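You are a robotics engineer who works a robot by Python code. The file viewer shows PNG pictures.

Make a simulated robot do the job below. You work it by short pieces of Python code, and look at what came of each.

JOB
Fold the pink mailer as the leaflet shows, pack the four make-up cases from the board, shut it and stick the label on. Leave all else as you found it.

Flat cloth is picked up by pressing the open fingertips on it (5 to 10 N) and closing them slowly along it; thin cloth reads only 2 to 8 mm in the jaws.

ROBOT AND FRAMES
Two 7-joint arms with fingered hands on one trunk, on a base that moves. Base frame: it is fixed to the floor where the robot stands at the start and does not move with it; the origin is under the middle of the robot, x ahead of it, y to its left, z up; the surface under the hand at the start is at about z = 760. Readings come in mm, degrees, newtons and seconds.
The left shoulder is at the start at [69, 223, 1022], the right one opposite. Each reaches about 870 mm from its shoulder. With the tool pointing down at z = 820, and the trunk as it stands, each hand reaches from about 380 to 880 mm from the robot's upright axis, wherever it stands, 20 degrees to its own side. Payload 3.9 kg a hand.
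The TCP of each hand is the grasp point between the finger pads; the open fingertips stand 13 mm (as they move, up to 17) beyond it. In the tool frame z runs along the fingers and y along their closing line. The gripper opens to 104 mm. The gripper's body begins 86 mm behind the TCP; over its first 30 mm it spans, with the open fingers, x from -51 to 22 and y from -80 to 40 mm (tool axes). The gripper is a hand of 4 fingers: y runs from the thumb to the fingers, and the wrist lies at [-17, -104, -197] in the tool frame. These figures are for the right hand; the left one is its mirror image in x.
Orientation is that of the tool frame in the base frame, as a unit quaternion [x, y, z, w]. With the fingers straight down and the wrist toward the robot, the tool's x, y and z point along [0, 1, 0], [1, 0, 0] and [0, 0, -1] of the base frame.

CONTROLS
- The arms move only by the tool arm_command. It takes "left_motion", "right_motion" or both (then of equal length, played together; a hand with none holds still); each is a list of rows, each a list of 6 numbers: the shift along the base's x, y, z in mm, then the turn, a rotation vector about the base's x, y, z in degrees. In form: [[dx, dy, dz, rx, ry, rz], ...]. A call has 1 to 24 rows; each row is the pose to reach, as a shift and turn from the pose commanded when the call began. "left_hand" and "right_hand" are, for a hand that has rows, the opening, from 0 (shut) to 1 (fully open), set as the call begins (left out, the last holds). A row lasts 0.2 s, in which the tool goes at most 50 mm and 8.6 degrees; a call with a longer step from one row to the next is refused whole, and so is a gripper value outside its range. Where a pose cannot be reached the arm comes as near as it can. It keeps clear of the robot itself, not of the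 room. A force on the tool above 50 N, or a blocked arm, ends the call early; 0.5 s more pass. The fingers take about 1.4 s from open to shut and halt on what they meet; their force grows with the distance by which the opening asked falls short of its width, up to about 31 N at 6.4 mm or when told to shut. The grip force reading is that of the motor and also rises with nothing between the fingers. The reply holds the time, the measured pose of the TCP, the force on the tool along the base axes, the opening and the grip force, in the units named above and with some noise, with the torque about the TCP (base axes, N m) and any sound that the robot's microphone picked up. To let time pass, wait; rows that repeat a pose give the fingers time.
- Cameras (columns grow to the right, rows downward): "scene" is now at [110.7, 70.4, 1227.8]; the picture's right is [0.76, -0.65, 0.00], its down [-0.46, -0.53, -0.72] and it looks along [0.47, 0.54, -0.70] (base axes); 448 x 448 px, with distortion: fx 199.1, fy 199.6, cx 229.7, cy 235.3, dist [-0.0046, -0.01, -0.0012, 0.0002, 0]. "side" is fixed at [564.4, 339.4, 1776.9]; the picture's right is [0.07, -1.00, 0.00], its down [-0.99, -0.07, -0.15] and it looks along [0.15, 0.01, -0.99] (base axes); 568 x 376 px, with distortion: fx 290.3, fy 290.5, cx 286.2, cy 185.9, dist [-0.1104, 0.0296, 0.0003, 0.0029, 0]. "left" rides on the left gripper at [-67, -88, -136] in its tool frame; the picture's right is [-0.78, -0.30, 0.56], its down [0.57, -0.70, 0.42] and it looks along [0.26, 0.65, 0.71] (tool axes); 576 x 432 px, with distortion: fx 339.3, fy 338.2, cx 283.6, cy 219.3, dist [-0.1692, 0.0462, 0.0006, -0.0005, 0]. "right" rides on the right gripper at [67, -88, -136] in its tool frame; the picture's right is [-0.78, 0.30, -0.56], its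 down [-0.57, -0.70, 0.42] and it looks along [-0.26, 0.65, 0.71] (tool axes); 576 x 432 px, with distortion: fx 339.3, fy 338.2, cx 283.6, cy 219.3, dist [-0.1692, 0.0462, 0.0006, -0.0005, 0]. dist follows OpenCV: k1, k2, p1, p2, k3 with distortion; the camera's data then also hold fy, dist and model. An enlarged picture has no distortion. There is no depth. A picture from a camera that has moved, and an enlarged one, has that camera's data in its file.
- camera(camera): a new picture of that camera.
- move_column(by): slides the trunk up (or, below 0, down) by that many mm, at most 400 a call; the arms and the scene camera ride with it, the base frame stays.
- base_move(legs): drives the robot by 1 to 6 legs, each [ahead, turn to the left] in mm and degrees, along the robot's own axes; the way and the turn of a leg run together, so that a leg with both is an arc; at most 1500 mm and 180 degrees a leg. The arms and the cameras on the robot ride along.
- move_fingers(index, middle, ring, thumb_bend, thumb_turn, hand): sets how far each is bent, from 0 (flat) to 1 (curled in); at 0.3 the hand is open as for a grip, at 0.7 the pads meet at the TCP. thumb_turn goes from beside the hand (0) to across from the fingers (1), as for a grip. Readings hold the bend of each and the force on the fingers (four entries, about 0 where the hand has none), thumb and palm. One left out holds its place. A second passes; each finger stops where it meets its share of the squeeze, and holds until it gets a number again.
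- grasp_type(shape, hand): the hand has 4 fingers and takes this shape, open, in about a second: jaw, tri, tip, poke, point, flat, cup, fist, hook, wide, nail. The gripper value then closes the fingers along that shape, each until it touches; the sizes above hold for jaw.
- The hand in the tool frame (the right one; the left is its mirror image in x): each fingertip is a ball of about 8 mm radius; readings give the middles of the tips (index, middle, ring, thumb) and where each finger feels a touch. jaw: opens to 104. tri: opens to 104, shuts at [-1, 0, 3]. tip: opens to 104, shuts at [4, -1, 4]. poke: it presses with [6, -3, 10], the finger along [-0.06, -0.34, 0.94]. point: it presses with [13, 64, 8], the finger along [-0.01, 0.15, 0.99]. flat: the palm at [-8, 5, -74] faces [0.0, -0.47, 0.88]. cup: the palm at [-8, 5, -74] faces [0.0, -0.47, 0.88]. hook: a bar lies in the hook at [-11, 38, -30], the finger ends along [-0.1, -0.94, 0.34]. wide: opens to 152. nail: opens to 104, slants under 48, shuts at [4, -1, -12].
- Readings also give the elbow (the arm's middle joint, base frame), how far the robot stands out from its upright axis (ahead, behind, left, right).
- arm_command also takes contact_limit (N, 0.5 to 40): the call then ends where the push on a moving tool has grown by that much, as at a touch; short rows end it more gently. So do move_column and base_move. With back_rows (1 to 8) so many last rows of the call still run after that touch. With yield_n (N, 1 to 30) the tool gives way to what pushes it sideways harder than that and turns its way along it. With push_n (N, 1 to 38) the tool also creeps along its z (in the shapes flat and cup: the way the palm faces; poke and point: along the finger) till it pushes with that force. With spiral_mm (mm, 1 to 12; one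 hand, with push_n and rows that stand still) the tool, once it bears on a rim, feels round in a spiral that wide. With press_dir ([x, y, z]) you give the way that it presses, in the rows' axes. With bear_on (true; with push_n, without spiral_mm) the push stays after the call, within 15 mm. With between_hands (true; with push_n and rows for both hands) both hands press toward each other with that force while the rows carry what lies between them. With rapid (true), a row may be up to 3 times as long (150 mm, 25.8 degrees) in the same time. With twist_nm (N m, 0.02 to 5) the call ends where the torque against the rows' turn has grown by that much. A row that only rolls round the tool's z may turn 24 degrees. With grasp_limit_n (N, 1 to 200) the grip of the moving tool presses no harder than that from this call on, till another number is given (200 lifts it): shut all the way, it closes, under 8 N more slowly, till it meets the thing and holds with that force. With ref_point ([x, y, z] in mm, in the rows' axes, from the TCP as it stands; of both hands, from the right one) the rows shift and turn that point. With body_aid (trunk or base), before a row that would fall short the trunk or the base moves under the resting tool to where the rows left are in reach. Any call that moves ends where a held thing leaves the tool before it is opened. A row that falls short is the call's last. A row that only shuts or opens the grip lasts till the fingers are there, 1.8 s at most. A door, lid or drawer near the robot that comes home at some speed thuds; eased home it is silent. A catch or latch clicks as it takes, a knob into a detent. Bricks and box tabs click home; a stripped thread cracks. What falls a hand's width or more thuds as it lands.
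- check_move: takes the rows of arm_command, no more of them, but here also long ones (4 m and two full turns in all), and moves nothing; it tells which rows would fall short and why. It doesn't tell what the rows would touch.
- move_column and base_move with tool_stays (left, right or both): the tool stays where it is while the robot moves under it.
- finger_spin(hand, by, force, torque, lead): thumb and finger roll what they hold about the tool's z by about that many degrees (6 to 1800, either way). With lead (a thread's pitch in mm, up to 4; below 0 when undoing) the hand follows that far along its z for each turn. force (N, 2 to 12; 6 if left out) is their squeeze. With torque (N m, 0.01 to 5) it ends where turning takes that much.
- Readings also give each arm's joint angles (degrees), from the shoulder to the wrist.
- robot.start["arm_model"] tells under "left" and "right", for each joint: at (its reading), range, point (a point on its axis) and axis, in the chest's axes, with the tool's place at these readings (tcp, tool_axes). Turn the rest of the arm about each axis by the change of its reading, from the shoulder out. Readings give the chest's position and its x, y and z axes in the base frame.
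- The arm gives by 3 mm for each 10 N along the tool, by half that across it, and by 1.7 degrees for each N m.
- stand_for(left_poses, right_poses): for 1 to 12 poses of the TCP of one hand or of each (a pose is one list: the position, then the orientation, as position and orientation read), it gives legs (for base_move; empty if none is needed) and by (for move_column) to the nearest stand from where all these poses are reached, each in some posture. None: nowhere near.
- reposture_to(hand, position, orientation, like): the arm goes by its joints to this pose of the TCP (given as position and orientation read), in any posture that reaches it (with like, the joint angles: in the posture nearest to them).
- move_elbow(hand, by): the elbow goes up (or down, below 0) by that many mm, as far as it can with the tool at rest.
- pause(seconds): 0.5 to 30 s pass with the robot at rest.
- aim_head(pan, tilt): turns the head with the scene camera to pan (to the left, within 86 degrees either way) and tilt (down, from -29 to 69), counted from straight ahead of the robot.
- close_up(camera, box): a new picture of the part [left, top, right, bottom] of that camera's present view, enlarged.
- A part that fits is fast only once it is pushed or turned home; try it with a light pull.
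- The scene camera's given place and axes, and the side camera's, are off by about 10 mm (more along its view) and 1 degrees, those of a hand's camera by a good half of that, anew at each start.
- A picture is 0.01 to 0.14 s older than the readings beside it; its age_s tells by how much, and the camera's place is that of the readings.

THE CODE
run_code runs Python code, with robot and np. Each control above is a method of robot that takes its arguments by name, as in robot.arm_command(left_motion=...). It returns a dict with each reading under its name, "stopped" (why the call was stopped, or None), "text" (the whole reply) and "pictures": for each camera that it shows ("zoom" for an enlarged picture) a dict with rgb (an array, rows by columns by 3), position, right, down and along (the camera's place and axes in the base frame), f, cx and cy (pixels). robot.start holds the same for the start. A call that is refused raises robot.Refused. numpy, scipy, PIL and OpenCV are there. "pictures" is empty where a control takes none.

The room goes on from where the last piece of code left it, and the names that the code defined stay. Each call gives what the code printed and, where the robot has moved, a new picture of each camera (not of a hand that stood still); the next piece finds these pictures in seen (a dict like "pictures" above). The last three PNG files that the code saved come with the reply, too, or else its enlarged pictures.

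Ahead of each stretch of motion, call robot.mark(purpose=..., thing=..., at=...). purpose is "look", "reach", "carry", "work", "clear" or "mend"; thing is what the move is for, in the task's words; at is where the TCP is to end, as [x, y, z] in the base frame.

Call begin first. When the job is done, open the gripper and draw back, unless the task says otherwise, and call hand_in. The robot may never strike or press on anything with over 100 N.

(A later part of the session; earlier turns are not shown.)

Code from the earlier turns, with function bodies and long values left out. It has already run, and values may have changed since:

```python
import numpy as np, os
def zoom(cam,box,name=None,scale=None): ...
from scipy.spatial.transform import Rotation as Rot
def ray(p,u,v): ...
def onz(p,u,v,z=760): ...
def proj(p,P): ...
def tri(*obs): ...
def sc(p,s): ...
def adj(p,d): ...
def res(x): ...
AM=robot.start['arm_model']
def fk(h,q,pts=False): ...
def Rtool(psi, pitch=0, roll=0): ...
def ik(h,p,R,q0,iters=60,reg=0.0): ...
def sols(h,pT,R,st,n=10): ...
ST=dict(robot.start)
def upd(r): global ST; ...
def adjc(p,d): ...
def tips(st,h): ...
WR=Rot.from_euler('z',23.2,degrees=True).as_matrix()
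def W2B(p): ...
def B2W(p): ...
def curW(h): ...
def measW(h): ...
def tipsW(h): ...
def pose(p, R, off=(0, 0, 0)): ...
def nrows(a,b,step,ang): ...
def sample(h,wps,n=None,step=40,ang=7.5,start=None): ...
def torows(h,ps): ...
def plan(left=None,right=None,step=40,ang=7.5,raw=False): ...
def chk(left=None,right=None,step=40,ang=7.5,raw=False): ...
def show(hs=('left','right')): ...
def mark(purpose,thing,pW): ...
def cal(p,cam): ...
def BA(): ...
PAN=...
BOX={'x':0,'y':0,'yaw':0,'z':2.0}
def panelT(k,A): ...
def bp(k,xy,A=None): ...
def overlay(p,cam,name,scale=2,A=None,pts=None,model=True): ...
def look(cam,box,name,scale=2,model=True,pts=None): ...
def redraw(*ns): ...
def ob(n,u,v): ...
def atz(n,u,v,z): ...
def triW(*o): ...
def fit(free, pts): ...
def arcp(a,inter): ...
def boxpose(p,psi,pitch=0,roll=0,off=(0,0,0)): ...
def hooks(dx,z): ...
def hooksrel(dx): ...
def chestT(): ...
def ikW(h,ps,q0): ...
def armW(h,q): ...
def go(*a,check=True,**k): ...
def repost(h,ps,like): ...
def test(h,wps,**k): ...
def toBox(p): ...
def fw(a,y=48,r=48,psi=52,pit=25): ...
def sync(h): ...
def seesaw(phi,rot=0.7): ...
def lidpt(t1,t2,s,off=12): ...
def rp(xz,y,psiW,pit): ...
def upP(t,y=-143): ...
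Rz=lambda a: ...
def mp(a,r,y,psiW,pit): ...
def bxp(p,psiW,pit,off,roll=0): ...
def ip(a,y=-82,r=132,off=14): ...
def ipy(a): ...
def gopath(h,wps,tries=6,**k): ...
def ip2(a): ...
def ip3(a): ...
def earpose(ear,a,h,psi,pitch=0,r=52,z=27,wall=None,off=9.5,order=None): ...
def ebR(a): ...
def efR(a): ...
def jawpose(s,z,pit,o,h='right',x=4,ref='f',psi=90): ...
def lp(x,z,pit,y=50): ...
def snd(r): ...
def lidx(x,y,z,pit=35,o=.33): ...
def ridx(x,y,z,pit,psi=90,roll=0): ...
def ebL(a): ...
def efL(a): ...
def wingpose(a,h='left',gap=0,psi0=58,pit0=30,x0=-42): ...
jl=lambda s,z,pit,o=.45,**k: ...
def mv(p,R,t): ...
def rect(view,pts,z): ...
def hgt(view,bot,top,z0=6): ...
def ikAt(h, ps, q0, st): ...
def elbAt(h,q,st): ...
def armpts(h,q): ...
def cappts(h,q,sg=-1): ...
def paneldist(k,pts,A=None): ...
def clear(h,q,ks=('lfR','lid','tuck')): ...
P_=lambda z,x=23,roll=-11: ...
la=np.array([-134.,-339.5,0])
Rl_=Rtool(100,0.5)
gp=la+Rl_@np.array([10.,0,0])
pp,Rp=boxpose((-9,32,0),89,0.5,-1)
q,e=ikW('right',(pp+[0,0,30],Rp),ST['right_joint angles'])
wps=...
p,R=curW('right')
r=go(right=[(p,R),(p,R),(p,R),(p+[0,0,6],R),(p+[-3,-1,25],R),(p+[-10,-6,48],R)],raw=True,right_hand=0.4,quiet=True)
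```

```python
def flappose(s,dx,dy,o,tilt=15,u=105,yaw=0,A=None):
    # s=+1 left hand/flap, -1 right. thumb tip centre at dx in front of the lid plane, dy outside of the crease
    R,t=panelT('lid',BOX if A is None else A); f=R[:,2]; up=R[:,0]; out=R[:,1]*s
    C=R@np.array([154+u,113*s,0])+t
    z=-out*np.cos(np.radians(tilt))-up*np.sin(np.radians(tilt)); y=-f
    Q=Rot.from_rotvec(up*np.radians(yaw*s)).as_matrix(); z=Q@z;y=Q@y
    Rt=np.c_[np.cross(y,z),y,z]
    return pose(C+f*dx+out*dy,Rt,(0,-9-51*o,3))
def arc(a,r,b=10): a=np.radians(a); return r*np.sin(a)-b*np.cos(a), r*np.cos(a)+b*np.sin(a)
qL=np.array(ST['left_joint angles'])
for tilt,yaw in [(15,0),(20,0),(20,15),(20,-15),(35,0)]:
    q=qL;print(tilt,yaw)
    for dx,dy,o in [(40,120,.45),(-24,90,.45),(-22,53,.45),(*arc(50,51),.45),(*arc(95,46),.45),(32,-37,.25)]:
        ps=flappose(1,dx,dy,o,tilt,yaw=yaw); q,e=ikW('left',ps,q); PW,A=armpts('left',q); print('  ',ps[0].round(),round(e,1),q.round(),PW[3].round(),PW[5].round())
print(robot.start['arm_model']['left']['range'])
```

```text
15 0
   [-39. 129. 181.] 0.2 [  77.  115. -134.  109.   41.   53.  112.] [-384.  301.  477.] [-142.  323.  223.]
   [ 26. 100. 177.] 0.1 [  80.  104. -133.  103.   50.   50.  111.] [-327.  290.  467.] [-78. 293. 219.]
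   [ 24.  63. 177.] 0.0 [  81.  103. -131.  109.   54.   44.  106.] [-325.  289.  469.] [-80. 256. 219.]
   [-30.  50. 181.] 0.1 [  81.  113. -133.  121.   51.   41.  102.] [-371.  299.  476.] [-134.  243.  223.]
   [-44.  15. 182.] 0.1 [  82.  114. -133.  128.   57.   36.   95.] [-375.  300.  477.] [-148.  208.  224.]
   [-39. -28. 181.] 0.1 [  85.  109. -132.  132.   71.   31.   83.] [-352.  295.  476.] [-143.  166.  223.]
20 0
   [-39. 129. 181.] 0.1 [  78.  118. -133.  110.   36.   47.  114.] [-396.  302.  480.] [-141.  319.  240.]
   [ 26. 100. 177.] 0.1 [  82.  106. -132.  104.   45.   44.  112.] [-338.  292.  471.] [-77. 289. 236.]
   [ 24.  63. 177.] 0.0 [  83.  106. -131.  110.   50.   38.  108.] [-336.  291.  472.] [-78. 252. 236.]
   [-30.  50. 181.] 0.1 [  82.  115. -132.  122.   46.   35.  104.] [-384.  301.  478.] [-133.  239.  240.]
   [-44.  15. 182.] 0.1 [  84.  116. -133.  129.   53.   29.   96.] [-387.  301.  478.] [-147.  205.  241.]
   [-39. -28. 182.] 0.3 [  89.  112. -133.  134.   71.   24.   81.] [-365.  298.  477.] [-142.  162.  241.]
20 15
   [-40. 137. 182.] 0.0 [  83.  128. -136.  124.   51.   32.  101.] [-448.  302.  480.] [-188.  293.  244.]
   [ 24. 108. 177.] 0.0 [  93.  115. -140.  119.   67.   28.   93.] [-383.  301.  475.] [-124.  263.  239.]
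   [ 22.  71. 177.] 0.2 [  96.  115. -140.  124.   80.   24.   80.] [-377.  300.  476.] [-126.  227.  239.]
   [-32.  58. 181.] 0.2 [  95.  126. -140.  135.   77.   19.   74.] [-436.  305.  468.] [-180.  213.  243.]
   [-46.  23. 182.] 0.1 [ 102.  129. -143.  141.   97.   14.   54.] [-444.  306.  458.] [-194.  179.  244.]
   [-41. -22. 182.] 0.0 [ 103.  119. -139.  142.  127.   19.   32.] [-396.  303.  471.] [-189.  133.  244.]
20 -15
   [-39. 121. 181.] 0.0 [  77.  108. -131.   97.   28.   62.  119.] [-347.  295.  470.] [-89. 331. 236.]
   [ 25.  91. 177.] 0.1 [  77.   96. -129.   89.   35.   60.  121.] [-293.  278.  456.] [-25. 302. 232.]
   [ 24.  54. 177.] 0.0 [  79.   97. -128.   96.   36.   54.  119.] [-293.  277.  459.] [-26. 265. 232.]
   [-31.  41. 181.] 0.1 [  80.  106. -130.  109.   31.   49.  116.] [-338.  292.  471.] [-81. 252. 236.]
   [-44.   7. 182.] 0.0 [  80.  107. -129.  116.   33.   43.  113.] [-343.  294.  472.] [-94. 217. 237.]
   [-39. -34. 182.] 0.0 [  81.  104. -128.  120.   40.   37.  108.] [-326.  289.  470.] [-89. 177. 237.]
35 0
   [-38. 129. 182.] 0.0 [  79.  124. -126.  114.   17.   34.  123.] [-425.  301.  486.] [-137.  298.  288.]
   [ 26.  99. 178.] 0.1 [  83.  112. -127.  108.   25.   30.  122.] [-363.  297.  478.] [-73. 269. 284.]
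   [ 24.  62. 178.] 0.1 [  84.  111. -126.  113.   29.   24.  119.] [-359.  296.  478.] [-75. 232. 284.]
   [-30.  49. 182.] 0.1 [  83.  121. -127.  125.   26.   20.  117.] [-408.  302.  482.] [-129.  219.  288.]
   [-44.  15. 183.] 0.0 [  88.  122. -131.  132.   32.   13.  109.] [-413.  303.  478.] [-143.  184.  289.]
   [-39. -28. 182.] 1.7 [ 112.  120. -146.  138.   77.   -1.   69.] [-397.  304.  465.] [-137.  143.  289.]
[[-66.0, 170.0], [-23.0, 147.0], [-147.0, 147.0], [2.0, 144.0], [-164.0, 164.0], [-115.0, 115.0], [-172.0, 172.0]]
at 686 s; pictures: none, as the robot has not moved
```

```python
H_=lambda x,y,z: boxpose((x,y,z),90,-4,-4)
Rw=[boxpose((-24,10,106),90,0,-2),H_(-16,-90,112),H_(-2,-116,92),H_(8,-116,55),H_(8,-116,24)]
q=np.array(ST['right_joint angles'])
for w in Rw:
    q,e=ikW('right',w,q);print(round(e,1),clear('right',q),end=' ')
Lw=[flappose(1,85,125,.45,45,u=80,yaw=0),flappose(1,30,112,.45,22,yaw=-4),flappose(1,-20,92,.45,18,yaw=-4)]
print(test('left',Lw+[flappose(1,-24,54,.45,18,yaw=-4)]))
mark('reach','mailer floor (right hand) and left lid flap (left hand)',Rw[-1][0])
r=go(left=Lw,right=Rw,step=32,left_hand=0.45,right_hand=0.42,quiet=True); print(r['stopped'])
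p,R=curW('right')
r=go(right=[(p,R)]*8,raw=True,push_n=20,press_dir=[0,0,-1],bear_on=True,quiet=True); print(r['stopped']); show()
look('scene',[60,160,270,340],'b',2.3,True)
look('side',[170,190,380,330],'a',2,True)
```

```text
0.0 {'lfR': 53, 'lid': 52, 'tuck': 40} 0.2 {'lfR': 75, 'lid': 105, 'tuck': 91} 0.0 {'lfR': 70, 'lid': 104, 'tuck': 94} 0.0 {'lfR': 42, 'lid': 85, 'tuck': 84} 0.0 {'lfR': 27, 'lid': 81, 'tuck': 81} every row is in reach
None
>> ['left_mean force: [-0.21, -0.05, -0.05]', 'right_mean force: [0.49, -2.5, 15.23]', 'right_still pressing with: 20', 'right_touch: [[15.3, 39.5, 12.0], -, -, -]']
None
left W [ 20.7  98.1 177.2] cmd [ 21.7  99.4 177.1] F [ 0.1  0.8 -0.2] w 46.3 ff [0.0, 0.0, 0.0, 0.0, 0.0, 0.0] q [  74.  104. -125.  100.   42.   50.  116.] elb [-327.4  293.9  463.4]
   tipsW [[51.7, 89.3, 183.6], [50.3, 95.9, 163.7], [50.4, 106.0, 144.3], [-11.2, 97.3, 177.9]] bend [0.52, 0.52, 0.52, 0.52, 1.0]
right W [-114.3 -221.6   17.1] cmd [-114.3 -221.6   17.1] F [-1.7 -4.9 19.8] w 61.8 ff [20.5, 0.0, 0.0, 0.0, 0.0, 0.0] q [  81.   42. -106.   91.  -53.   29.  112.] elb [-275.1 -568.7  387.1]
   tipsW [[-124.0, -184.6, 11.0], [-102.6, -181.5, 11.0], [-81.9, -182.0, 16.1], [-114.0, -261.7, 16.4]] bend [0.47, 0.46, 0.45, 0.46, 0.99]
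at 692 s; pictures: scene, right, left, side, b.png, a.png
```

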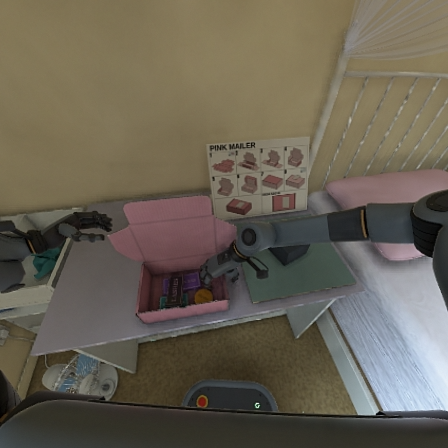

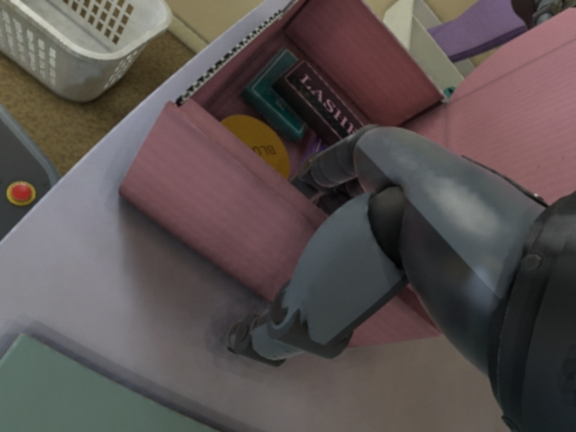

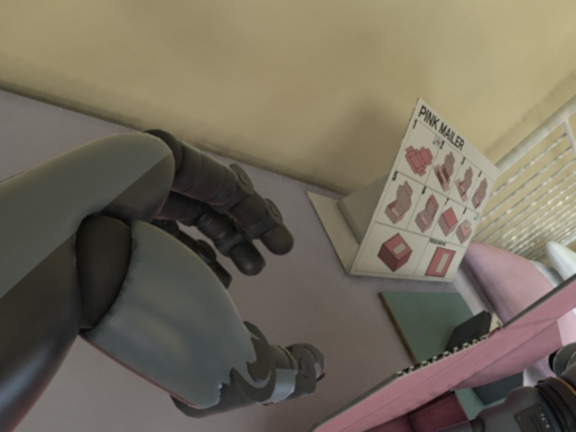

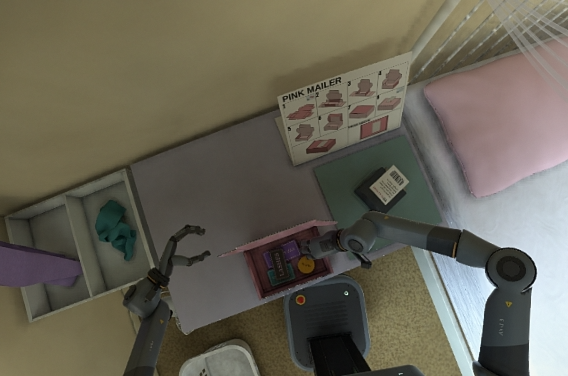

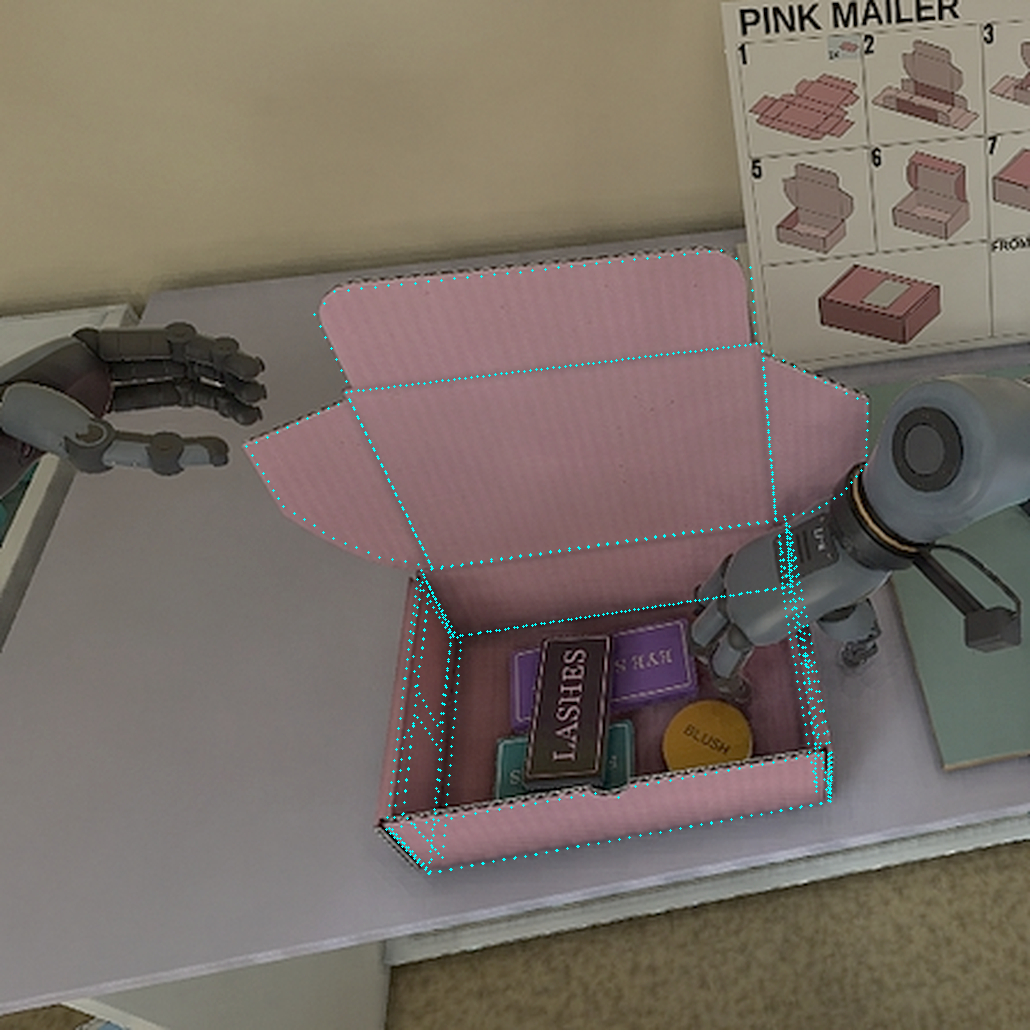

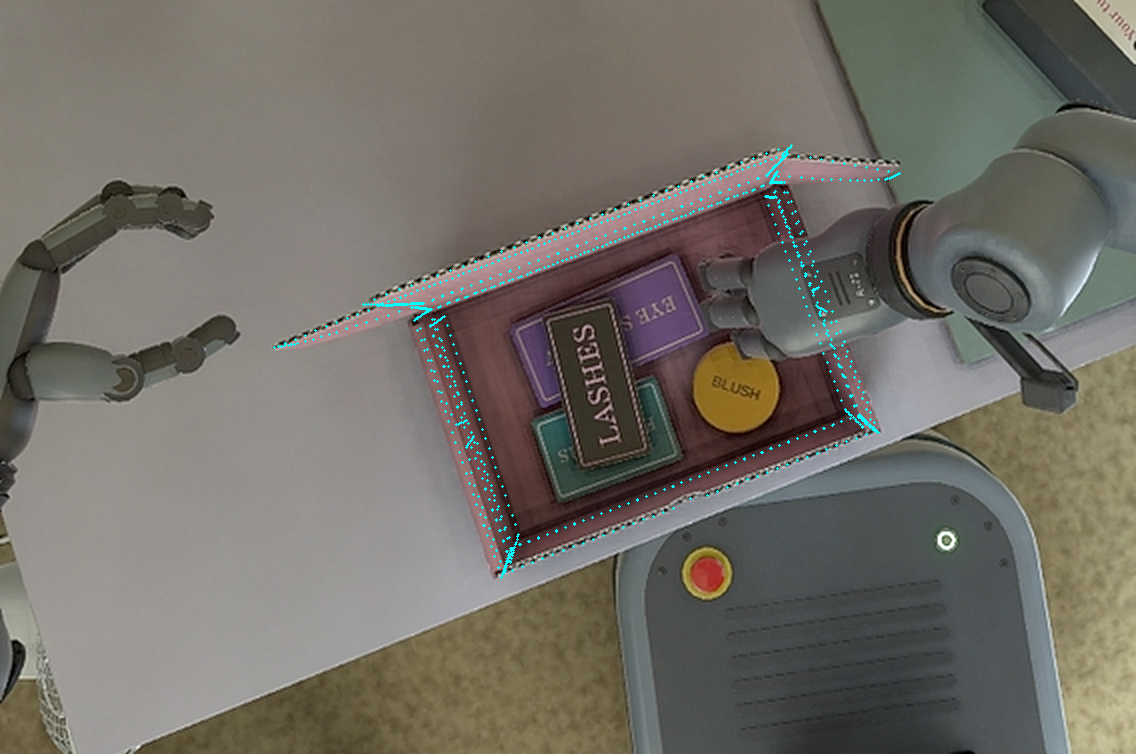

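```python
FP=lambda dx,dy,o: flappose(1,dx,dy,o,18,yaw=-4)
W=[FP(-21,72,.45),FP(-19,56,.45)]+[FP(*arc(a,r_),.45) for a,r_ in [(0,51),(12,51),(24,51),(36,50),(48,49),(60,48),(70,47),(80,46),(88,45),(88,45)]]
mark('work','left lid flap',W[-1][0])
r=go(left=W,raw=True,quiet=True); print(r['stopped']); show()
look('side',[200,200,340,310],'a',2,True)
look('scene',[70,160,260,340],'b',2,True)
```

```text
>> ['left_touch: [-, -, -, [1.1, -49.2, -14.4]]', 'right_still pressing with: 20', 'right_touch: [[16.1, 48.8, 10.7], -, -, -]']
None
left W [-42.2  19.  180.9] cmd [-42.   18.4 181.6] F [1.1 0.5 0.4] w 47.1 ff [0.0, 0.0, 0.0, 0.0, 0.9, 0.0] q [  73.  112. -122.  124.   48.   36.  102.] elb [-367.2  298.5  473.5]
   tipsW [[-11.2, 10.2, 187.2], [-12.7, 16.8, 167.3], [-12.6, 26.8, 147.9], [-74.2, 18.3, 181.6]] bend [0.52, 0.52, 0.52, 0.52, 1.0]
right W [-115.6 -218.7   16.3] cmd [-114.3 -221.6   17.1] F [-2.9  5.2 20.3] w 64.6 ff [20.5, 0.0, 0.1, 0.0, 0.1, 0.0] q [  80.   42. -106.   91.  -53.   29.  111.] elb [-272.2 -568.1  388. ]
   tipsW [[-126.0, -174.9, 10.3], [-104.0, -178.6, 10.5], [-83.3, -179.0, 15.5], [-115.3, -258.9, 15.2]] bend [0.42, 0.46, 0.45, 0.46, 0.99]
at 696 s; pictures: scene, right, left, side, a.png, b.png
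```

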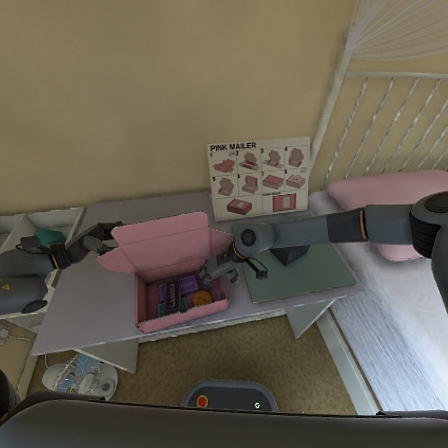

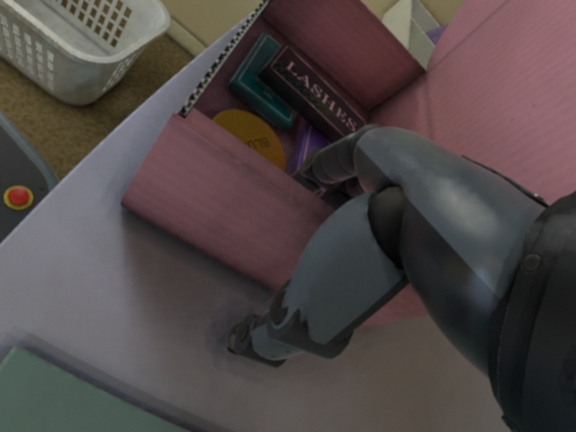

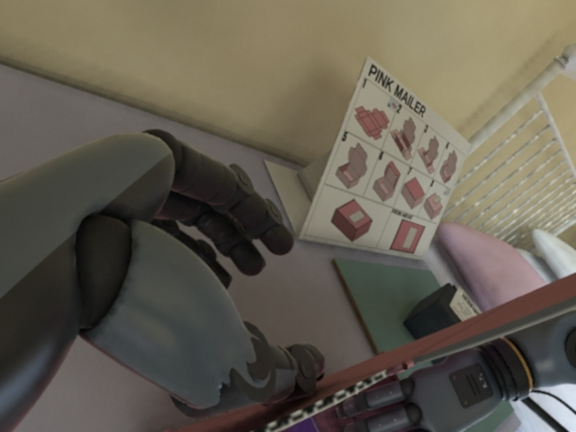

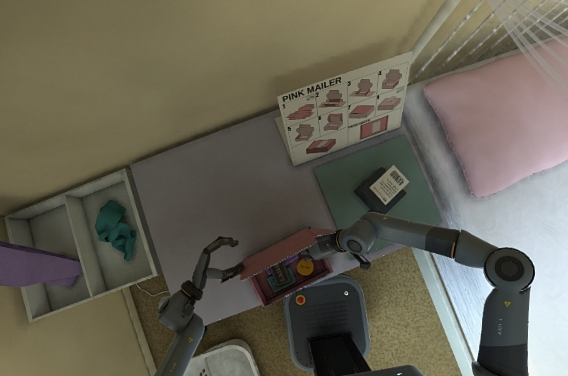

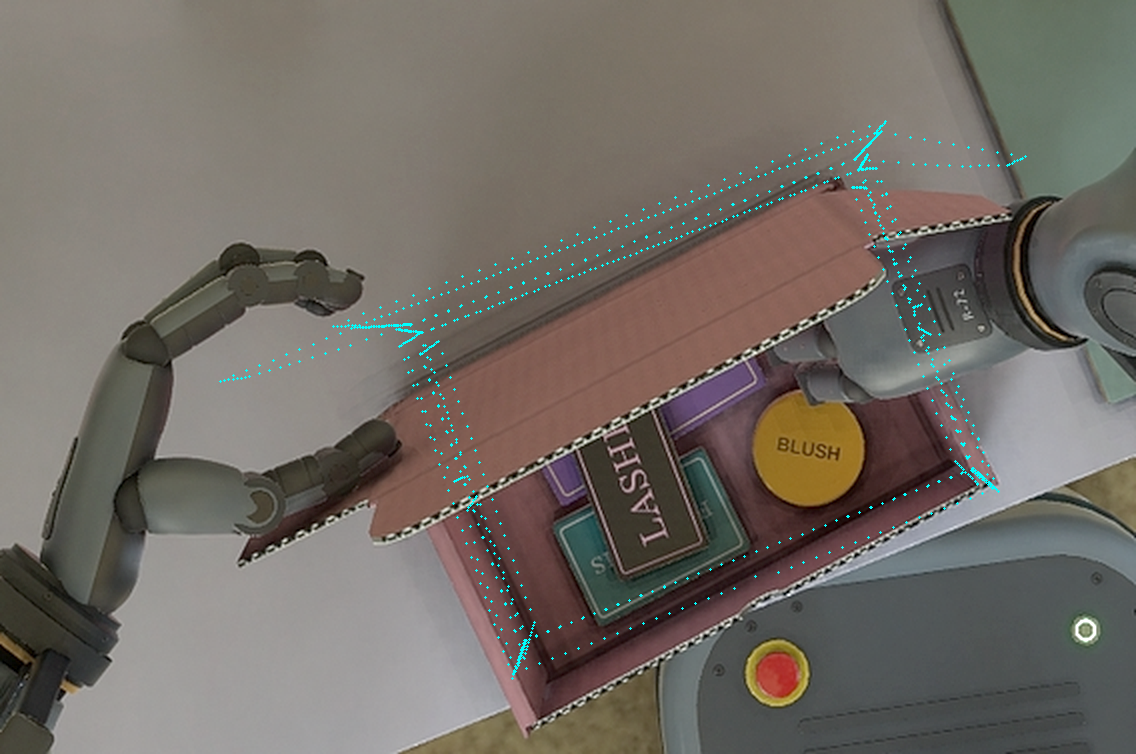

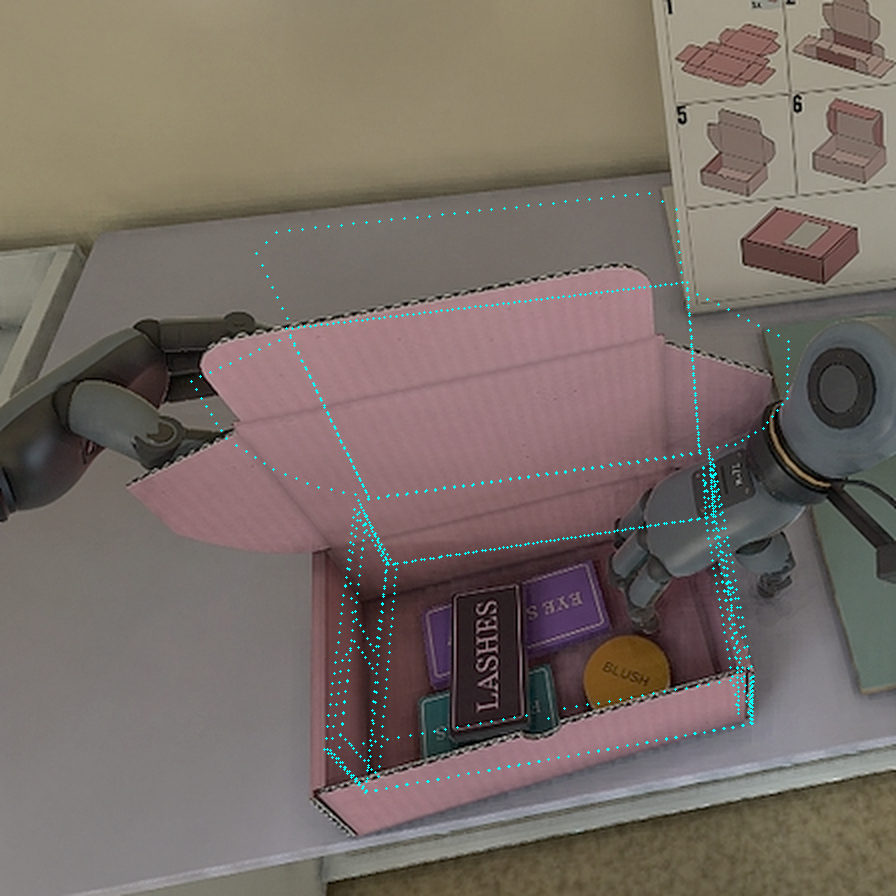

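```python
fit(['x','y','yaw','lid','lfL','lfR'],[('a',527,731,'front',(-154,121)),('b',316,796,'front',(-154,121)),('b',750,670,'front',(-154,-121)),('a',1000,483,'front',(-154,-121)),('a',241,563,'lfL',(278,176)),('b',128,487,'lfL',(278,176)),('b',232,425,'lid',(308,113)),('b',663,337,'lid',(308,-113)),('b',772,375,'lfR',(278,-176)),('a',369,505,'lid',(308,113))])
print(PAN['front'],PAN['back'],PAN['base'])
look('side',[200,200,340,310],'a',2,True)
qR=np.array(ST['right_joint angles'])
def toppose(y,u=160,A=None,tilt=0,o=0):
    R,t=panelT('lid',BOX if A is None else A); f=R[:,2]; up=R[:,0]
    Q=Rot.from_rotvec(f*np.radians(tilt)).as_matrix()
    z=-Q@up; yy=-f
    return R@np.array([154+u,y,0])+t, np.c_[np.cross(yy,z),yy,z]
rng=np.random.default_rng(0)
for lid in (5,22):
  for y in (55,0):
    for tilt in (0,25,-25):
        ps=toppose(y,A=dict(BOX,lid=lid),tilt=tilt); q,e=ikW('right',ps,qR); PW,A=armpts('right',q)
        print(lid,y,tilt,ps[0].round(),ps[1][:,2].round(2),round(e,1),q.round(),PW[3].round())
```

```text
{'x': -136.8, 'y': -97.4, 'yaw': 7.4, 'lid': 17.0, 'lfL': 4.4, 'lfR': 21.3} res mm [2.3 1.8 1.3 4.3 1.  1.9 1.8 0.7 0.5 0.8]
('base', ((-80.5, 0), (0, 1)), [(-80.5, -121), (-151, -121), (-151, -11), (-141, 0), (-151, 11), (-151, 121), (-80.5, 121)]) ('base', ((80.5, 0), (0, -1)), [(80.5, -120), (153, -120), (153, 120), (80.5, 120)]) (None, None, [(-80.5, -121.5), (80.5, -121.5), (80.5, 121.5), (-80.5, 121.5)])
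5 55 0 [-54. -31. 235.] [-0. -0. -1.] 14.4 [ 169.  -10. -145.   97.   47.   15.  171.] [-417. -201.  615.]
5 55 25 [-54. -31. 235.] [ 0.  -0.4 -0.9] 85.4 [ 169.  -22. -146.   88.   37.   15.  171.] [-416. -166.  568.]
5 55 -25 [-54. -31. 235.] [-0.1  0.4 -0.9] 0.0 [ 142.   17. -131.  105.   30.   -7.  171.] [-317. -352.  626.]
5 0 0 [-47. -86. 235.] [-0. -0. -1.] 4.2 [ 168.   -4. -146.  103.   41.   11.  171.] [-414. -224.  635.]
5 0 25 [-47. -86. 235.] [ 0.  -0.4 -0.9] 92.0 [ 169.  -22. -146.   96.   40.    4.  171.] [-416. -166.  568.]
5 0 -25 [-47. -86. 235.] [-0.1  0.4 -0.9] 0.3 [ 139.   26. -133.  109.   21.   -6.  171.] [-313. -402.  627.]
22 55 0 [-100.  -37.  229.] [ 0.3  0.  -1. ] 0.1 [ 168.    1. -125.  117.   60.  -27.  155.] [-424. -236.  649.]
22 55 25 [-100.  -37.  229.] [ 0.3 -0.4 -0.9] 0.0 [ 169.  -10. -113.  102.  100.  -50.  111.] [-428. -193.  612.]
22 55 -25 [-100.  -37.  229.] [ 0.2  0.5 -0.9] 0.1 [ 134.   23. -123.  121.   15.  -40.  171.] [-296. -395.  609.]
22 0 0 [-93. -92. 229.] [ 0.3  0.  -1. ] 0.0 [ 169.    5. -133.  123.   41.  -24.  170.] [-427. -253.  662.]
22 0 25 [-93. -92. 229.] [ 0.3 -0.4 -0.9] 0.0 [ 169.   -4. -118.  112.   92.  -45.  118.] [-428. -214.  633.]
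22 0 -25 [-93. -92. 229.] [ 0.2  0.5 -0.9] 0.0 [ 132.   33. -128.  126.    6.  -38.  171.] [-301. -445.  608.]
at 696 s; pictures: a.png
```

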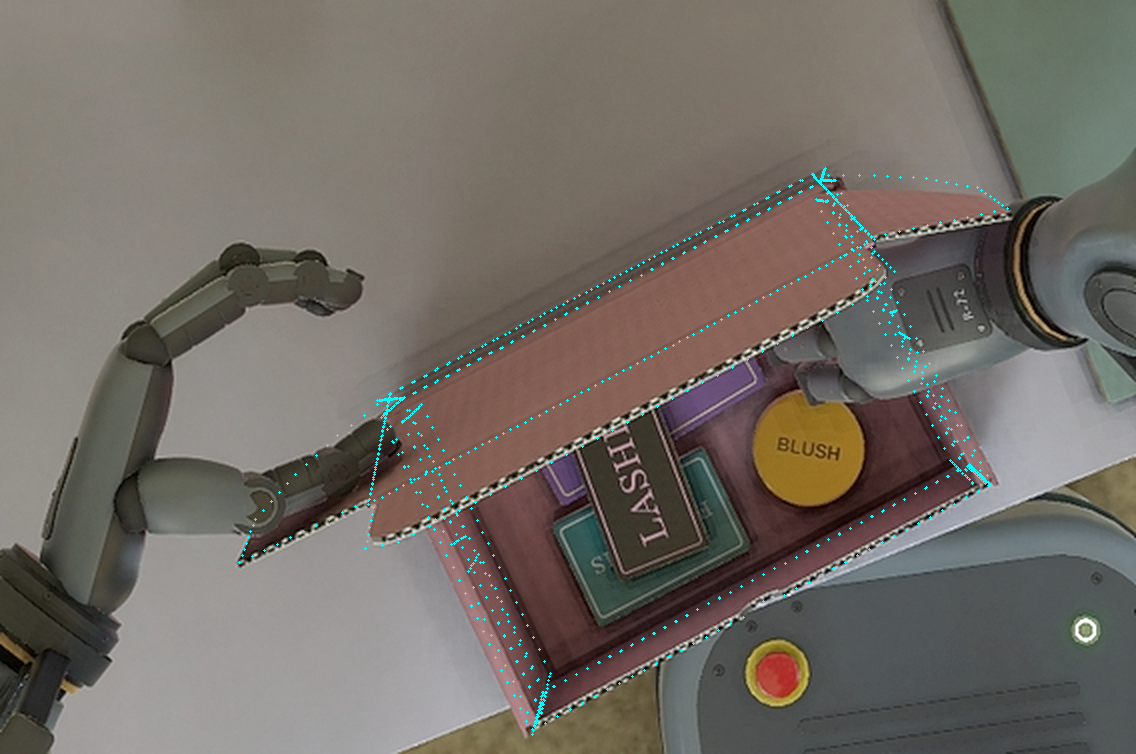

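```python
def iksearch(h,ps,n=40,st=None,show_=6):
    rg=np.array(AM[h]['range']);S=[]
    for i in range(n):
        q0=rg[:,0]+(rg[:,1]-rg[:,0])*rng.uniform(.15,.85,7)
        q,e=ikW(h,ps,q0) if st is None else ikAt(h,ps,q0,st)
        if e<1:
            el=armpts(h,q)[0][3] if st is None else elbAt(h,q,st)
            S.append((min(np.min(q-rg[:,0]),np.min(rg[:,1]-q)),q,el))
    S.sort(key=lambda s:-s[0])
    for m,q,el in S[:show_]: print('   m',round(m),q.round(),el.round())
    return S
for lid,y,tilt in [(17,50,0),(17,50,-20),(8,50,-20)]:
    print(lid,y,tilt); S=iksearch('right',toppose(y,A=dict(BOX,lid=lid),tilt=tilt),60,show_=10)
print(robot.check_move(right_motion=torows('right',[toppose(50,A=dict(BOX,lid=17),tilt=-20)]))['text'])
```

```text
17 50 0
   m 40 [ 115.   17.  -86.   94. -117.   69.  -88.] [-248. -394.  529.]
   m 40 [ 118.   17.  -89.   94. -114.   67.  -86.] [-254. -388.  542.]
   m 40 [ 123.   17.  -93.   94. -110.   63.  -84.] [-266. -376.  563.]
   m 35 [ 101.   16.  -75.   95. -127.   80.  -94.] [-231. -413.  467.]
   m 33 [  97.   16.  -72.   96. -131.   82.  -97.] [-228. -416.  447.]
   m 32 [  97.   15.  -71.   96. -131.   83.  -97.] [-228. -417.  444.]
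   m 31 [105.  19. -90. 113.  49. -77. 108.] [-234. -418.  483.]
   m 31 [113.  19. -95. 113.  52. -72. 112.] [-244. -408.  518.]
   m 28 [  91.   14.  -67.   96. -136.   86. -101.] [-226. -419.  415.]
   m 26 [ 89.  15. -80. 111.  38. -89.  97.] [-227. -426.  399.]
17 50 -20
   m 40 [ 114.   28.  -91.  104. -123.   49.  -72.] [-256. -446.  538.]
   m 38 [ 106.   28.  -84.  104. -126.   54.  -77.] [-246. -462.  502.]
   m 33 [  93.   27.  -74.  105. -131.   63.  -86.] [-237. -479.  440.]
   m 29 [ 52.   8. -62. 115.  14. -84.  78.] [-292. -436.  222.]
   m 29 [ 55.  11. -64. 115.  16. -83.  81.] [-284. -446.  236.]
   m 27 [ 47.   4. -60. 114.  10. -86.  72.] [-308. -418.  202.]
   m 27 [ 67.  19. -71. 117.  23. -78.  93.] [-257. -475.  297.]
   m 27 [ 71.  21. -74. 117.  26. -76.  97.] [-250. -481.  320.]
   m 26 [ 73.  22. -75. 118.  26. -75.  98.] [-248. -483.  329.]
   m 25 [ 90.  28. -86. 119.  33. -65. 113.] [-238. -488.  420.]
8 50 -20
   m 49 [ 103.   26.  -83.   92. -110.   52.  -94.] [-241. -457.  489.]
   m 49 [ 117.   26.  -97.   91. -100.   41.  -90.] [-258. -432.  547.]
   m 36 [  79.   20.  -59.   93. -128.   71. -106.] [-236. -466.  367.]
   m 36 [ 68.  15. -64. 108.  36. -79.  86.] [-250. -456.  304.]
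   m 35 [ 132.   22. -112.   91.  -85.   27.  -88.] [-289. -388.  600.]
   m 35 [ 67.  14. -63. 108.  35. -80.  85.] [-252. -453.  297.]
   m 35 [ 67.  14. -63. 108.  35. -80.  85.] [-253. -451.  294.]
   m 34 [ 76.  20. -70. 110.  41. -73.  93.] [-240. -470.  347.]
   m 34 [  77.   19.  -57.   93. -130.   72. -107.] [-237. -464.  356.]
   m 34 [  77.   19.  -57.   93. -130.   73. -108.] [-238. -463.  352.]
every row is in reach
right fingertips at the last pose, as now bent (base frame): [[495.0, 425.0, 988.0], [504.0, 406.0, 980.0], [515.0, 387.0, 975.0], [430.0, 373.0, 971.0]]
at 696 s; pictures: scene, side
```

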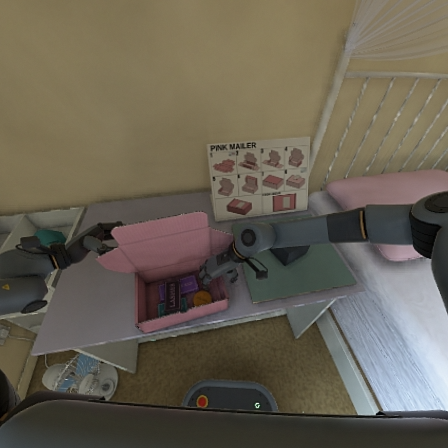

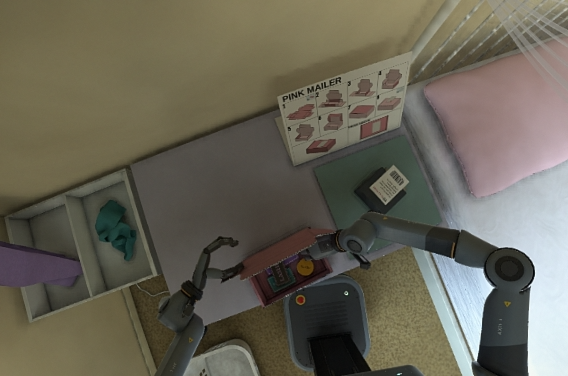

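```python
pl,Rl=curW('left'); pr,Rr=measW('right'); Rr=curW('right')[1]
mark('mend','pink mailer, back from the desk edge',pr+[24,0,0])
L=[(pl+d,Rl) for d in ([18,8,0],[40,25,0],[60,45,0],[72,58,0],[78,62,0],[80,62,0],[80,62,0],[80,62,0])]
r=go(left=L,raw=True,quiet=True); print(r['stopped'])
p,R=curW('right')
r=go(right=[(p+[d,-d*0.3,0],R) for d in (3,8,14,20,25,25)],raw=True,push_n=10,press_dir=[0,0,-1],quiet=True); print(r['stopped']); show()
BOX.update(x=-113,y=-104,lid=6,lfL=2,lfR=26)
look('side',[200,190,340,300],'a',2,True)
look('scene',[80,160,270,340],'b',2,True)
```

```text
>> ['left_mean force: [-0.05, 0.14, -0.03]', 'right_mean force: [1.86, -4.15, 21.51]', 'right_still pressing with: 20', 'right_touch: [[15.4, 49.7, 11.0], -, -, -]']
None
>> ['right_touch: [[12.8, 36.4, 13.0], -, -, -]']
None
left W [ 39.2  82.9 181.8] cmd [ 39.3  82.4 181.8] F [-0.4 -0.   0.4] w 47.1 ff [0.0, 0.0, 0.0, 0.0, 0.0, 0.0] q [  71.  102. -120.  100.   43.   47.  117.] elb [-317.2  286.1  463.2]
   tipsW [[70.2, 74.1, 188.2], [68.8, 80.6, 168.3], [68.9, 90.7, 148.9], [7.3, 82.1, 182.5]] bend [0.52, 0.52, 0.52, 0.52, 1.0]
right W [ -90.3 -228.    19.7] cmd [ -90.3 -228.    19.7] F [-3.5  0.5 11.8] w 60.4 ff [12.4, 0.0, 0.0, 0.1, 0.0, 0.6] q [  80.   41. -105.   86.  -51.   32.  108.] elb [-270.2 -559.8  381.3]
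   tipsW [[-99.8, -194.1, 12.1], [-78.9, -187.6, 15.6], [-57.9, -188.4, 18.1], [-90.0, -268.1, 19.4]] bend [0.49, 0.46, 0.45, 0.46, 0.99]
at 701 s; pictures: scene, right, left, side, a.png, b.png
```

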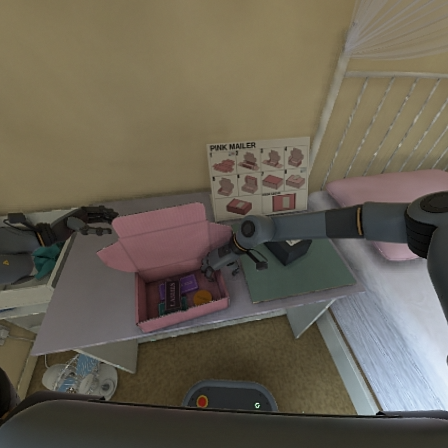

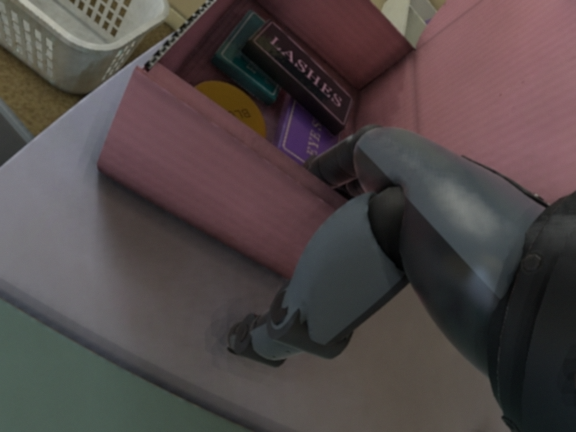

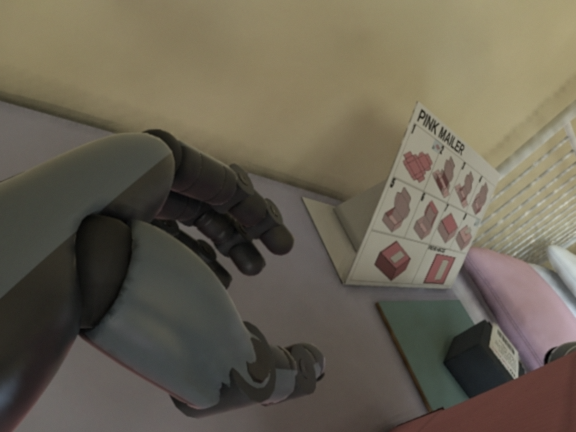

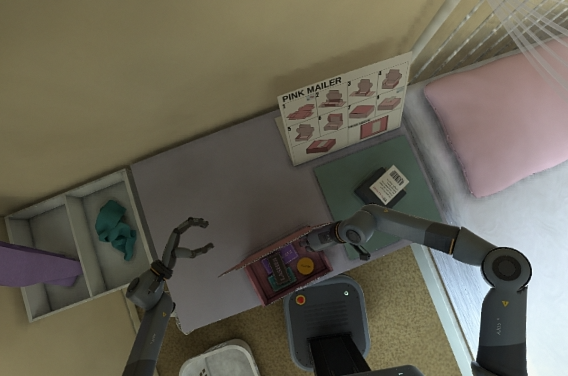

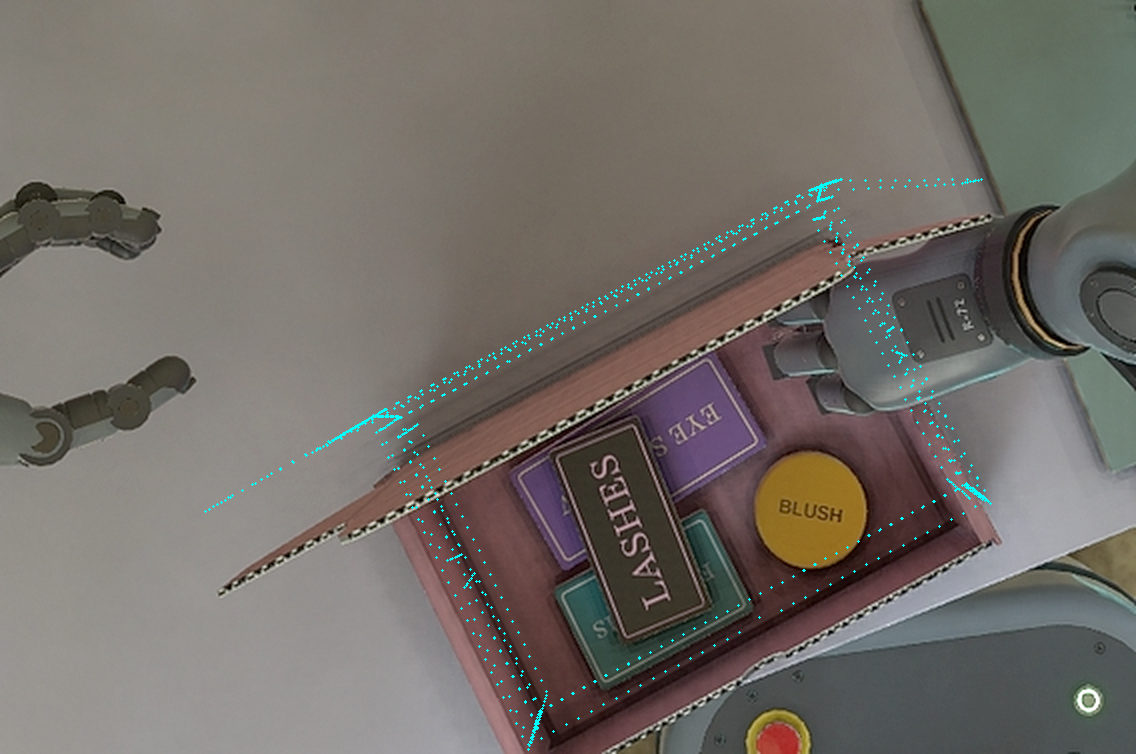

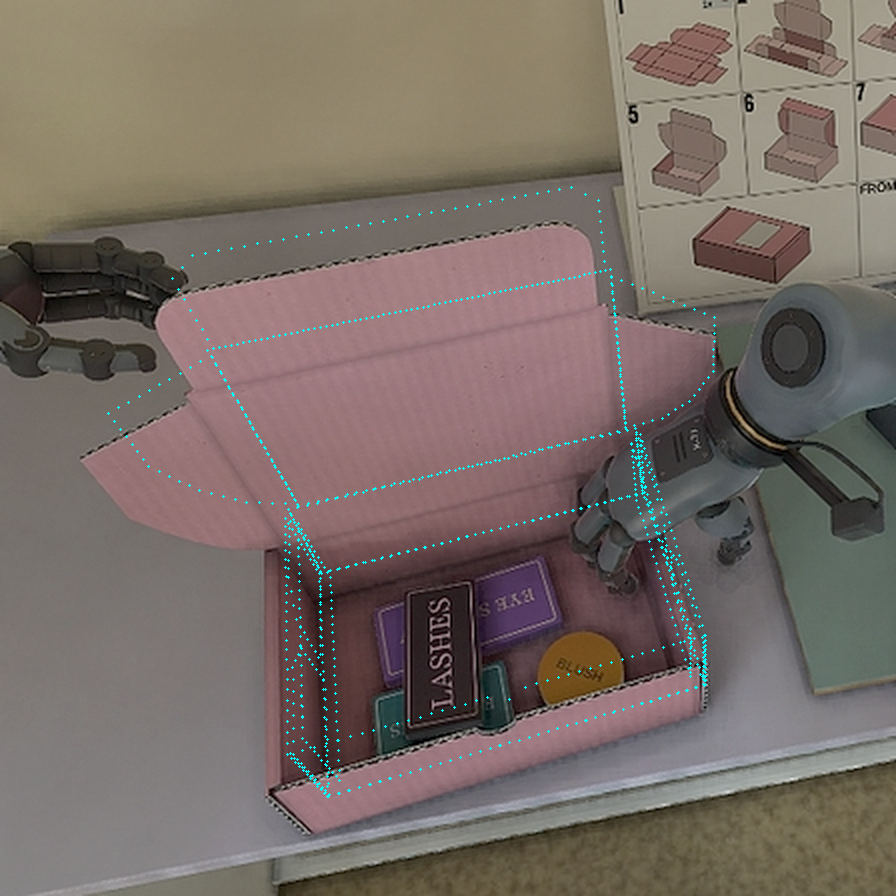

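```python
BOX.update(x=-136.5,y=-97.5,yaw=7.6,lid=10,lfL=0,lfR=20)
p,R=curW('right'); print(toBox(p))
A=dict(BOX)
hv=toppose(45,u=250,A=A,tilt=-12); 
Rw=[(p+[-14,0,16],R),(p+[-32,-3,50],R),(p+[-48,-3,95],R),(np.array([-190,-215,190.]),Rtool(66,8,0)),(np.array([-185,-150,290.]),Rtool(35,12,8)),(hv[0]+[-35,-15,8],hv[1]),hv]
d=plan(right=Rw,step=36)['right']; print(len(d),test('right',Rw+[toppose(45,u=160,A=A,tilt=-12)],step=36))
q=np.array(ST['right_joint angles'])
for w in d:
    q,e=ikW('right',w,q); print(toBox(w[0]).round(),round(e,1),q.round(),armpts('right',q)[0][3].round(),clear('right',q))
```

```text
[  28.5 -135.4   19.7]
16 every row is in reach
[   8. -134.   48.] 0.0 [  84.   45. -106.   93.  -52.   32.  113.] [-280. -573.  409.] {'lfR': 49, 'lid': 85, 'tuck': 82}
[  -7. -134.   79.] 0.0 [  88.   49. -106.   99.  -53.   32.  117.] [-289. -583.  433.] {'lfR': 78, 'lid': 109, 'tuck': 93}
[ -18. -132.  112.] 0.0 [  92.   52. -106.  104.  -53.   33.  120.] [-298. -591.  456.] {'lfR': 103, 'lid': 129, 'tuck': 109}
[ -32. -126.  134.] 0.0 [  95.   57. -107.  110.  -54.   29.  127.] [-313. -602.  472.] {'lfR': 127, 'lid': 154, 'tuck': 132}
[ -45. -120.  154.] 0.1 [  98.   61. -109.  116.  -55.   23.  136.] [-328. -611.  490.] {'lfR': 150, 'lid': 179, 'tuck': 156}
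[ -59. -114.  175.] 0.1 [ 104.   64. -112.  122.  -58.   18.  146.] [-344. -615.  512.] {'lfR': 175, 'lid': 202, 'tuck': 180}
[ -68. -106.  196.] 0.2 [ 112.   65. -118.  127.  -60.   12.  159.] [-356. -609.  543.] {'lfR': 198, 'lid': 220, 'tuck': 198}
[-65. -91. 218.] 0.0 [ 126.   61. -127.  129.  -58.    4.  171.] [-362. -576.  592.] {'lfR': 215, 'lid': 230, 'tuck': 202}
[-62. -77. 241.] 0.0 [ 139.   56. -135.  132.  -44.   -3.  171.] [-377. -540.  634.] {'lfR': 233, 'lid': 244, 'tuck': 214}
[-59. -63. 263.] 0.0 [ 148.   52. -138.  135.  -31.   -8.  171.] [-396. -511.  663.] {'lfR': 253, 'lid': 258, 'tuck': 226}
[-56. -49. 285.] 0.0 [ 156.   49. -140.  137.  -17.  -10.  171.] [-418. -484.  684.] {'lfR': 273, 'lid': 274, 'tuck': 238}
[-36. -28. 299.] 0.0 [ 161.   42. -138.  134.   -2.  -10.  171.] [-426. -443.  698.] {'lfR': 275, 'lid': 272, 'tuck': 231}
[-12.  -6. 311.] 0.0 [ 165.   34. -137.  129.   13.   -6.  171.] [-436. -396.  706.] {'lfR': 273, 'lid': 269, 'tuck': 222}
[ 13.  15. 322.] 0.3 [ 169.   26. -132.  127.   54.   -7.  145.] [-446. -353.  706.] {'lfR': 276, 'lid': 271, 'tuck': 221}
[ 38.  36. 332.] 0.0 [ 168.   22. -123.  119.   98.  -15.  113.] [-437. -328.  698.] {'lfR': 286, 'lid': 273, 'tuck': 220}
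[ 71.  45. 324.] 0.1 [ 162.   18. -123.  112.  100.  -17.  108.] [-406. -321.  683.] {'lfR': 266, 'lid': 248, 'tuck': 195}
at 701 s; pictures: scene, side
```

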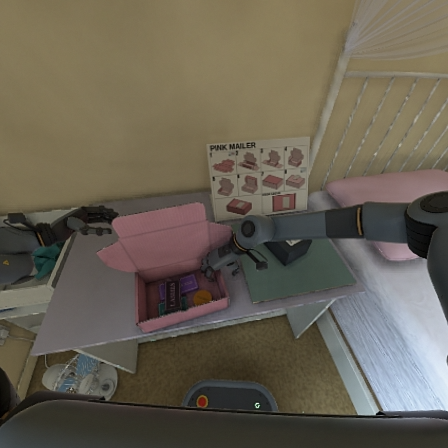

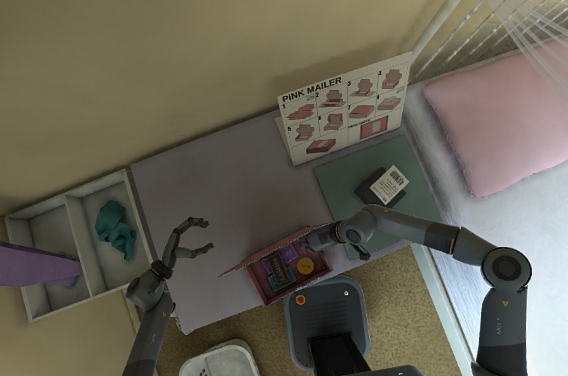

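```python
def fkW(h,q):
    t,Rt,P,Ax=fk(h,np.array(q,float),True); c,Rc=chestT(); return B2W(c+Rc@t),WR.T@Rc@Rt
def handpts(h,ps,o=60):
    s=1 if h=='right' else -1
    L=np.array([(12,o,12),(-11,o,13),(-35,o,10),(0,-o,12),(22,o+15,-25),(-46,o+15,-25),(0,-o-10,-25),(25,40,-80),(-51,40,-80),(25,-70,-80),(-51,-70,-100),(67,-88,-116),(87,-88,-136),(67,-108,-136)],float)*[s,1,1]
    return ps[0]+L@ps[1].T
def hclear(h,ps,o=45,ks=('lid','tuck','lfR','lfL','sideR','sideL','front')):
    pts=handpts(h,ps,o); return {k:int(paneldist(k,pts)[0].min()) for k in ks}
q1,e=ikW('right',Rw[2],np.array(ST['right_joint angles'])); print(q1.round())
hv=toppose(45,u=245,A=A,tilt=-12)
S=iksearch('right',hv,60,show_=0)
S=[s for s in S if s[1][5]<0 and s[1][6]>0]; S.sort(key=lambda s:s[2][2])
for m,q,el in S: print(round(m),q.round(),el.round())
```

```text
[  92.   53. -106.  104.  -53.   33.  120.]
1 [  51.  -22.  -39.  100.    2. -107.   48.] [-313. -294.  233.]
1 [  51.  -22.  -39.  100.    2. -107.   48.] [-312. -294.  233.]
1 [  51.  -22.  -39.  100.    2. -107.   48.] [-312. -294.  233.]
1 [  51.  -22.  -39.  100.    2. -107.   48.] [-312. -294.  233.]
1 [  52.  -22.  -39.  100.    2. -107.   49.] [-312. -295.  233.]
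2 [  52.  -21.  -39.  100.    2. -107.   49.] [-311. -296.  233.]
2 [  52.  -21.  -39.  100.    2. -107.   49.] [-311. -297.  233.]
2 [  52.  -21.  -39.  100.    3. -107.   49.] [-310. -297.  233.]
2 [  52.  -21.  -39.  100.    3. -107.   49.] [-310. -298.  233.]
2 [  52.  -21.  -40.  100.    3. -107.   50.] [-309. -299.  234.]
16 [ 71.   5. -52. 107.  34. -99.  75.] [-243. -405.  312.]
18 [ 73.   7. -53. 107.  36. -97.  77.] [-240. -412.  322.]
18 [ 74.   8. -54. 107.  38. -97.  78.] [-238. -416.  329.]
21 [ 77.  11. -56. 108.  42. -94.  81.] [-234. -427.  348.]
21 [ 77.  11. -56. 108.  42. -94.  81.] [-234. -428.  348.]
27 [ 84.  17. -61. 109.  48. -88.  87.] [-230. -445.  387.]
32 [108.  29. -81. 112.  65. -67. 100.] [-251. -461.  519.]
31 [122.  31. -92. 113.  72. -55. 105.] [-279. -445.  579.]
31 [ 132.   30. -100.  113.   76.  -47.  108.] [-303. -426.  615.]
at 701 s; pictures: none, as the robot has not moved
```

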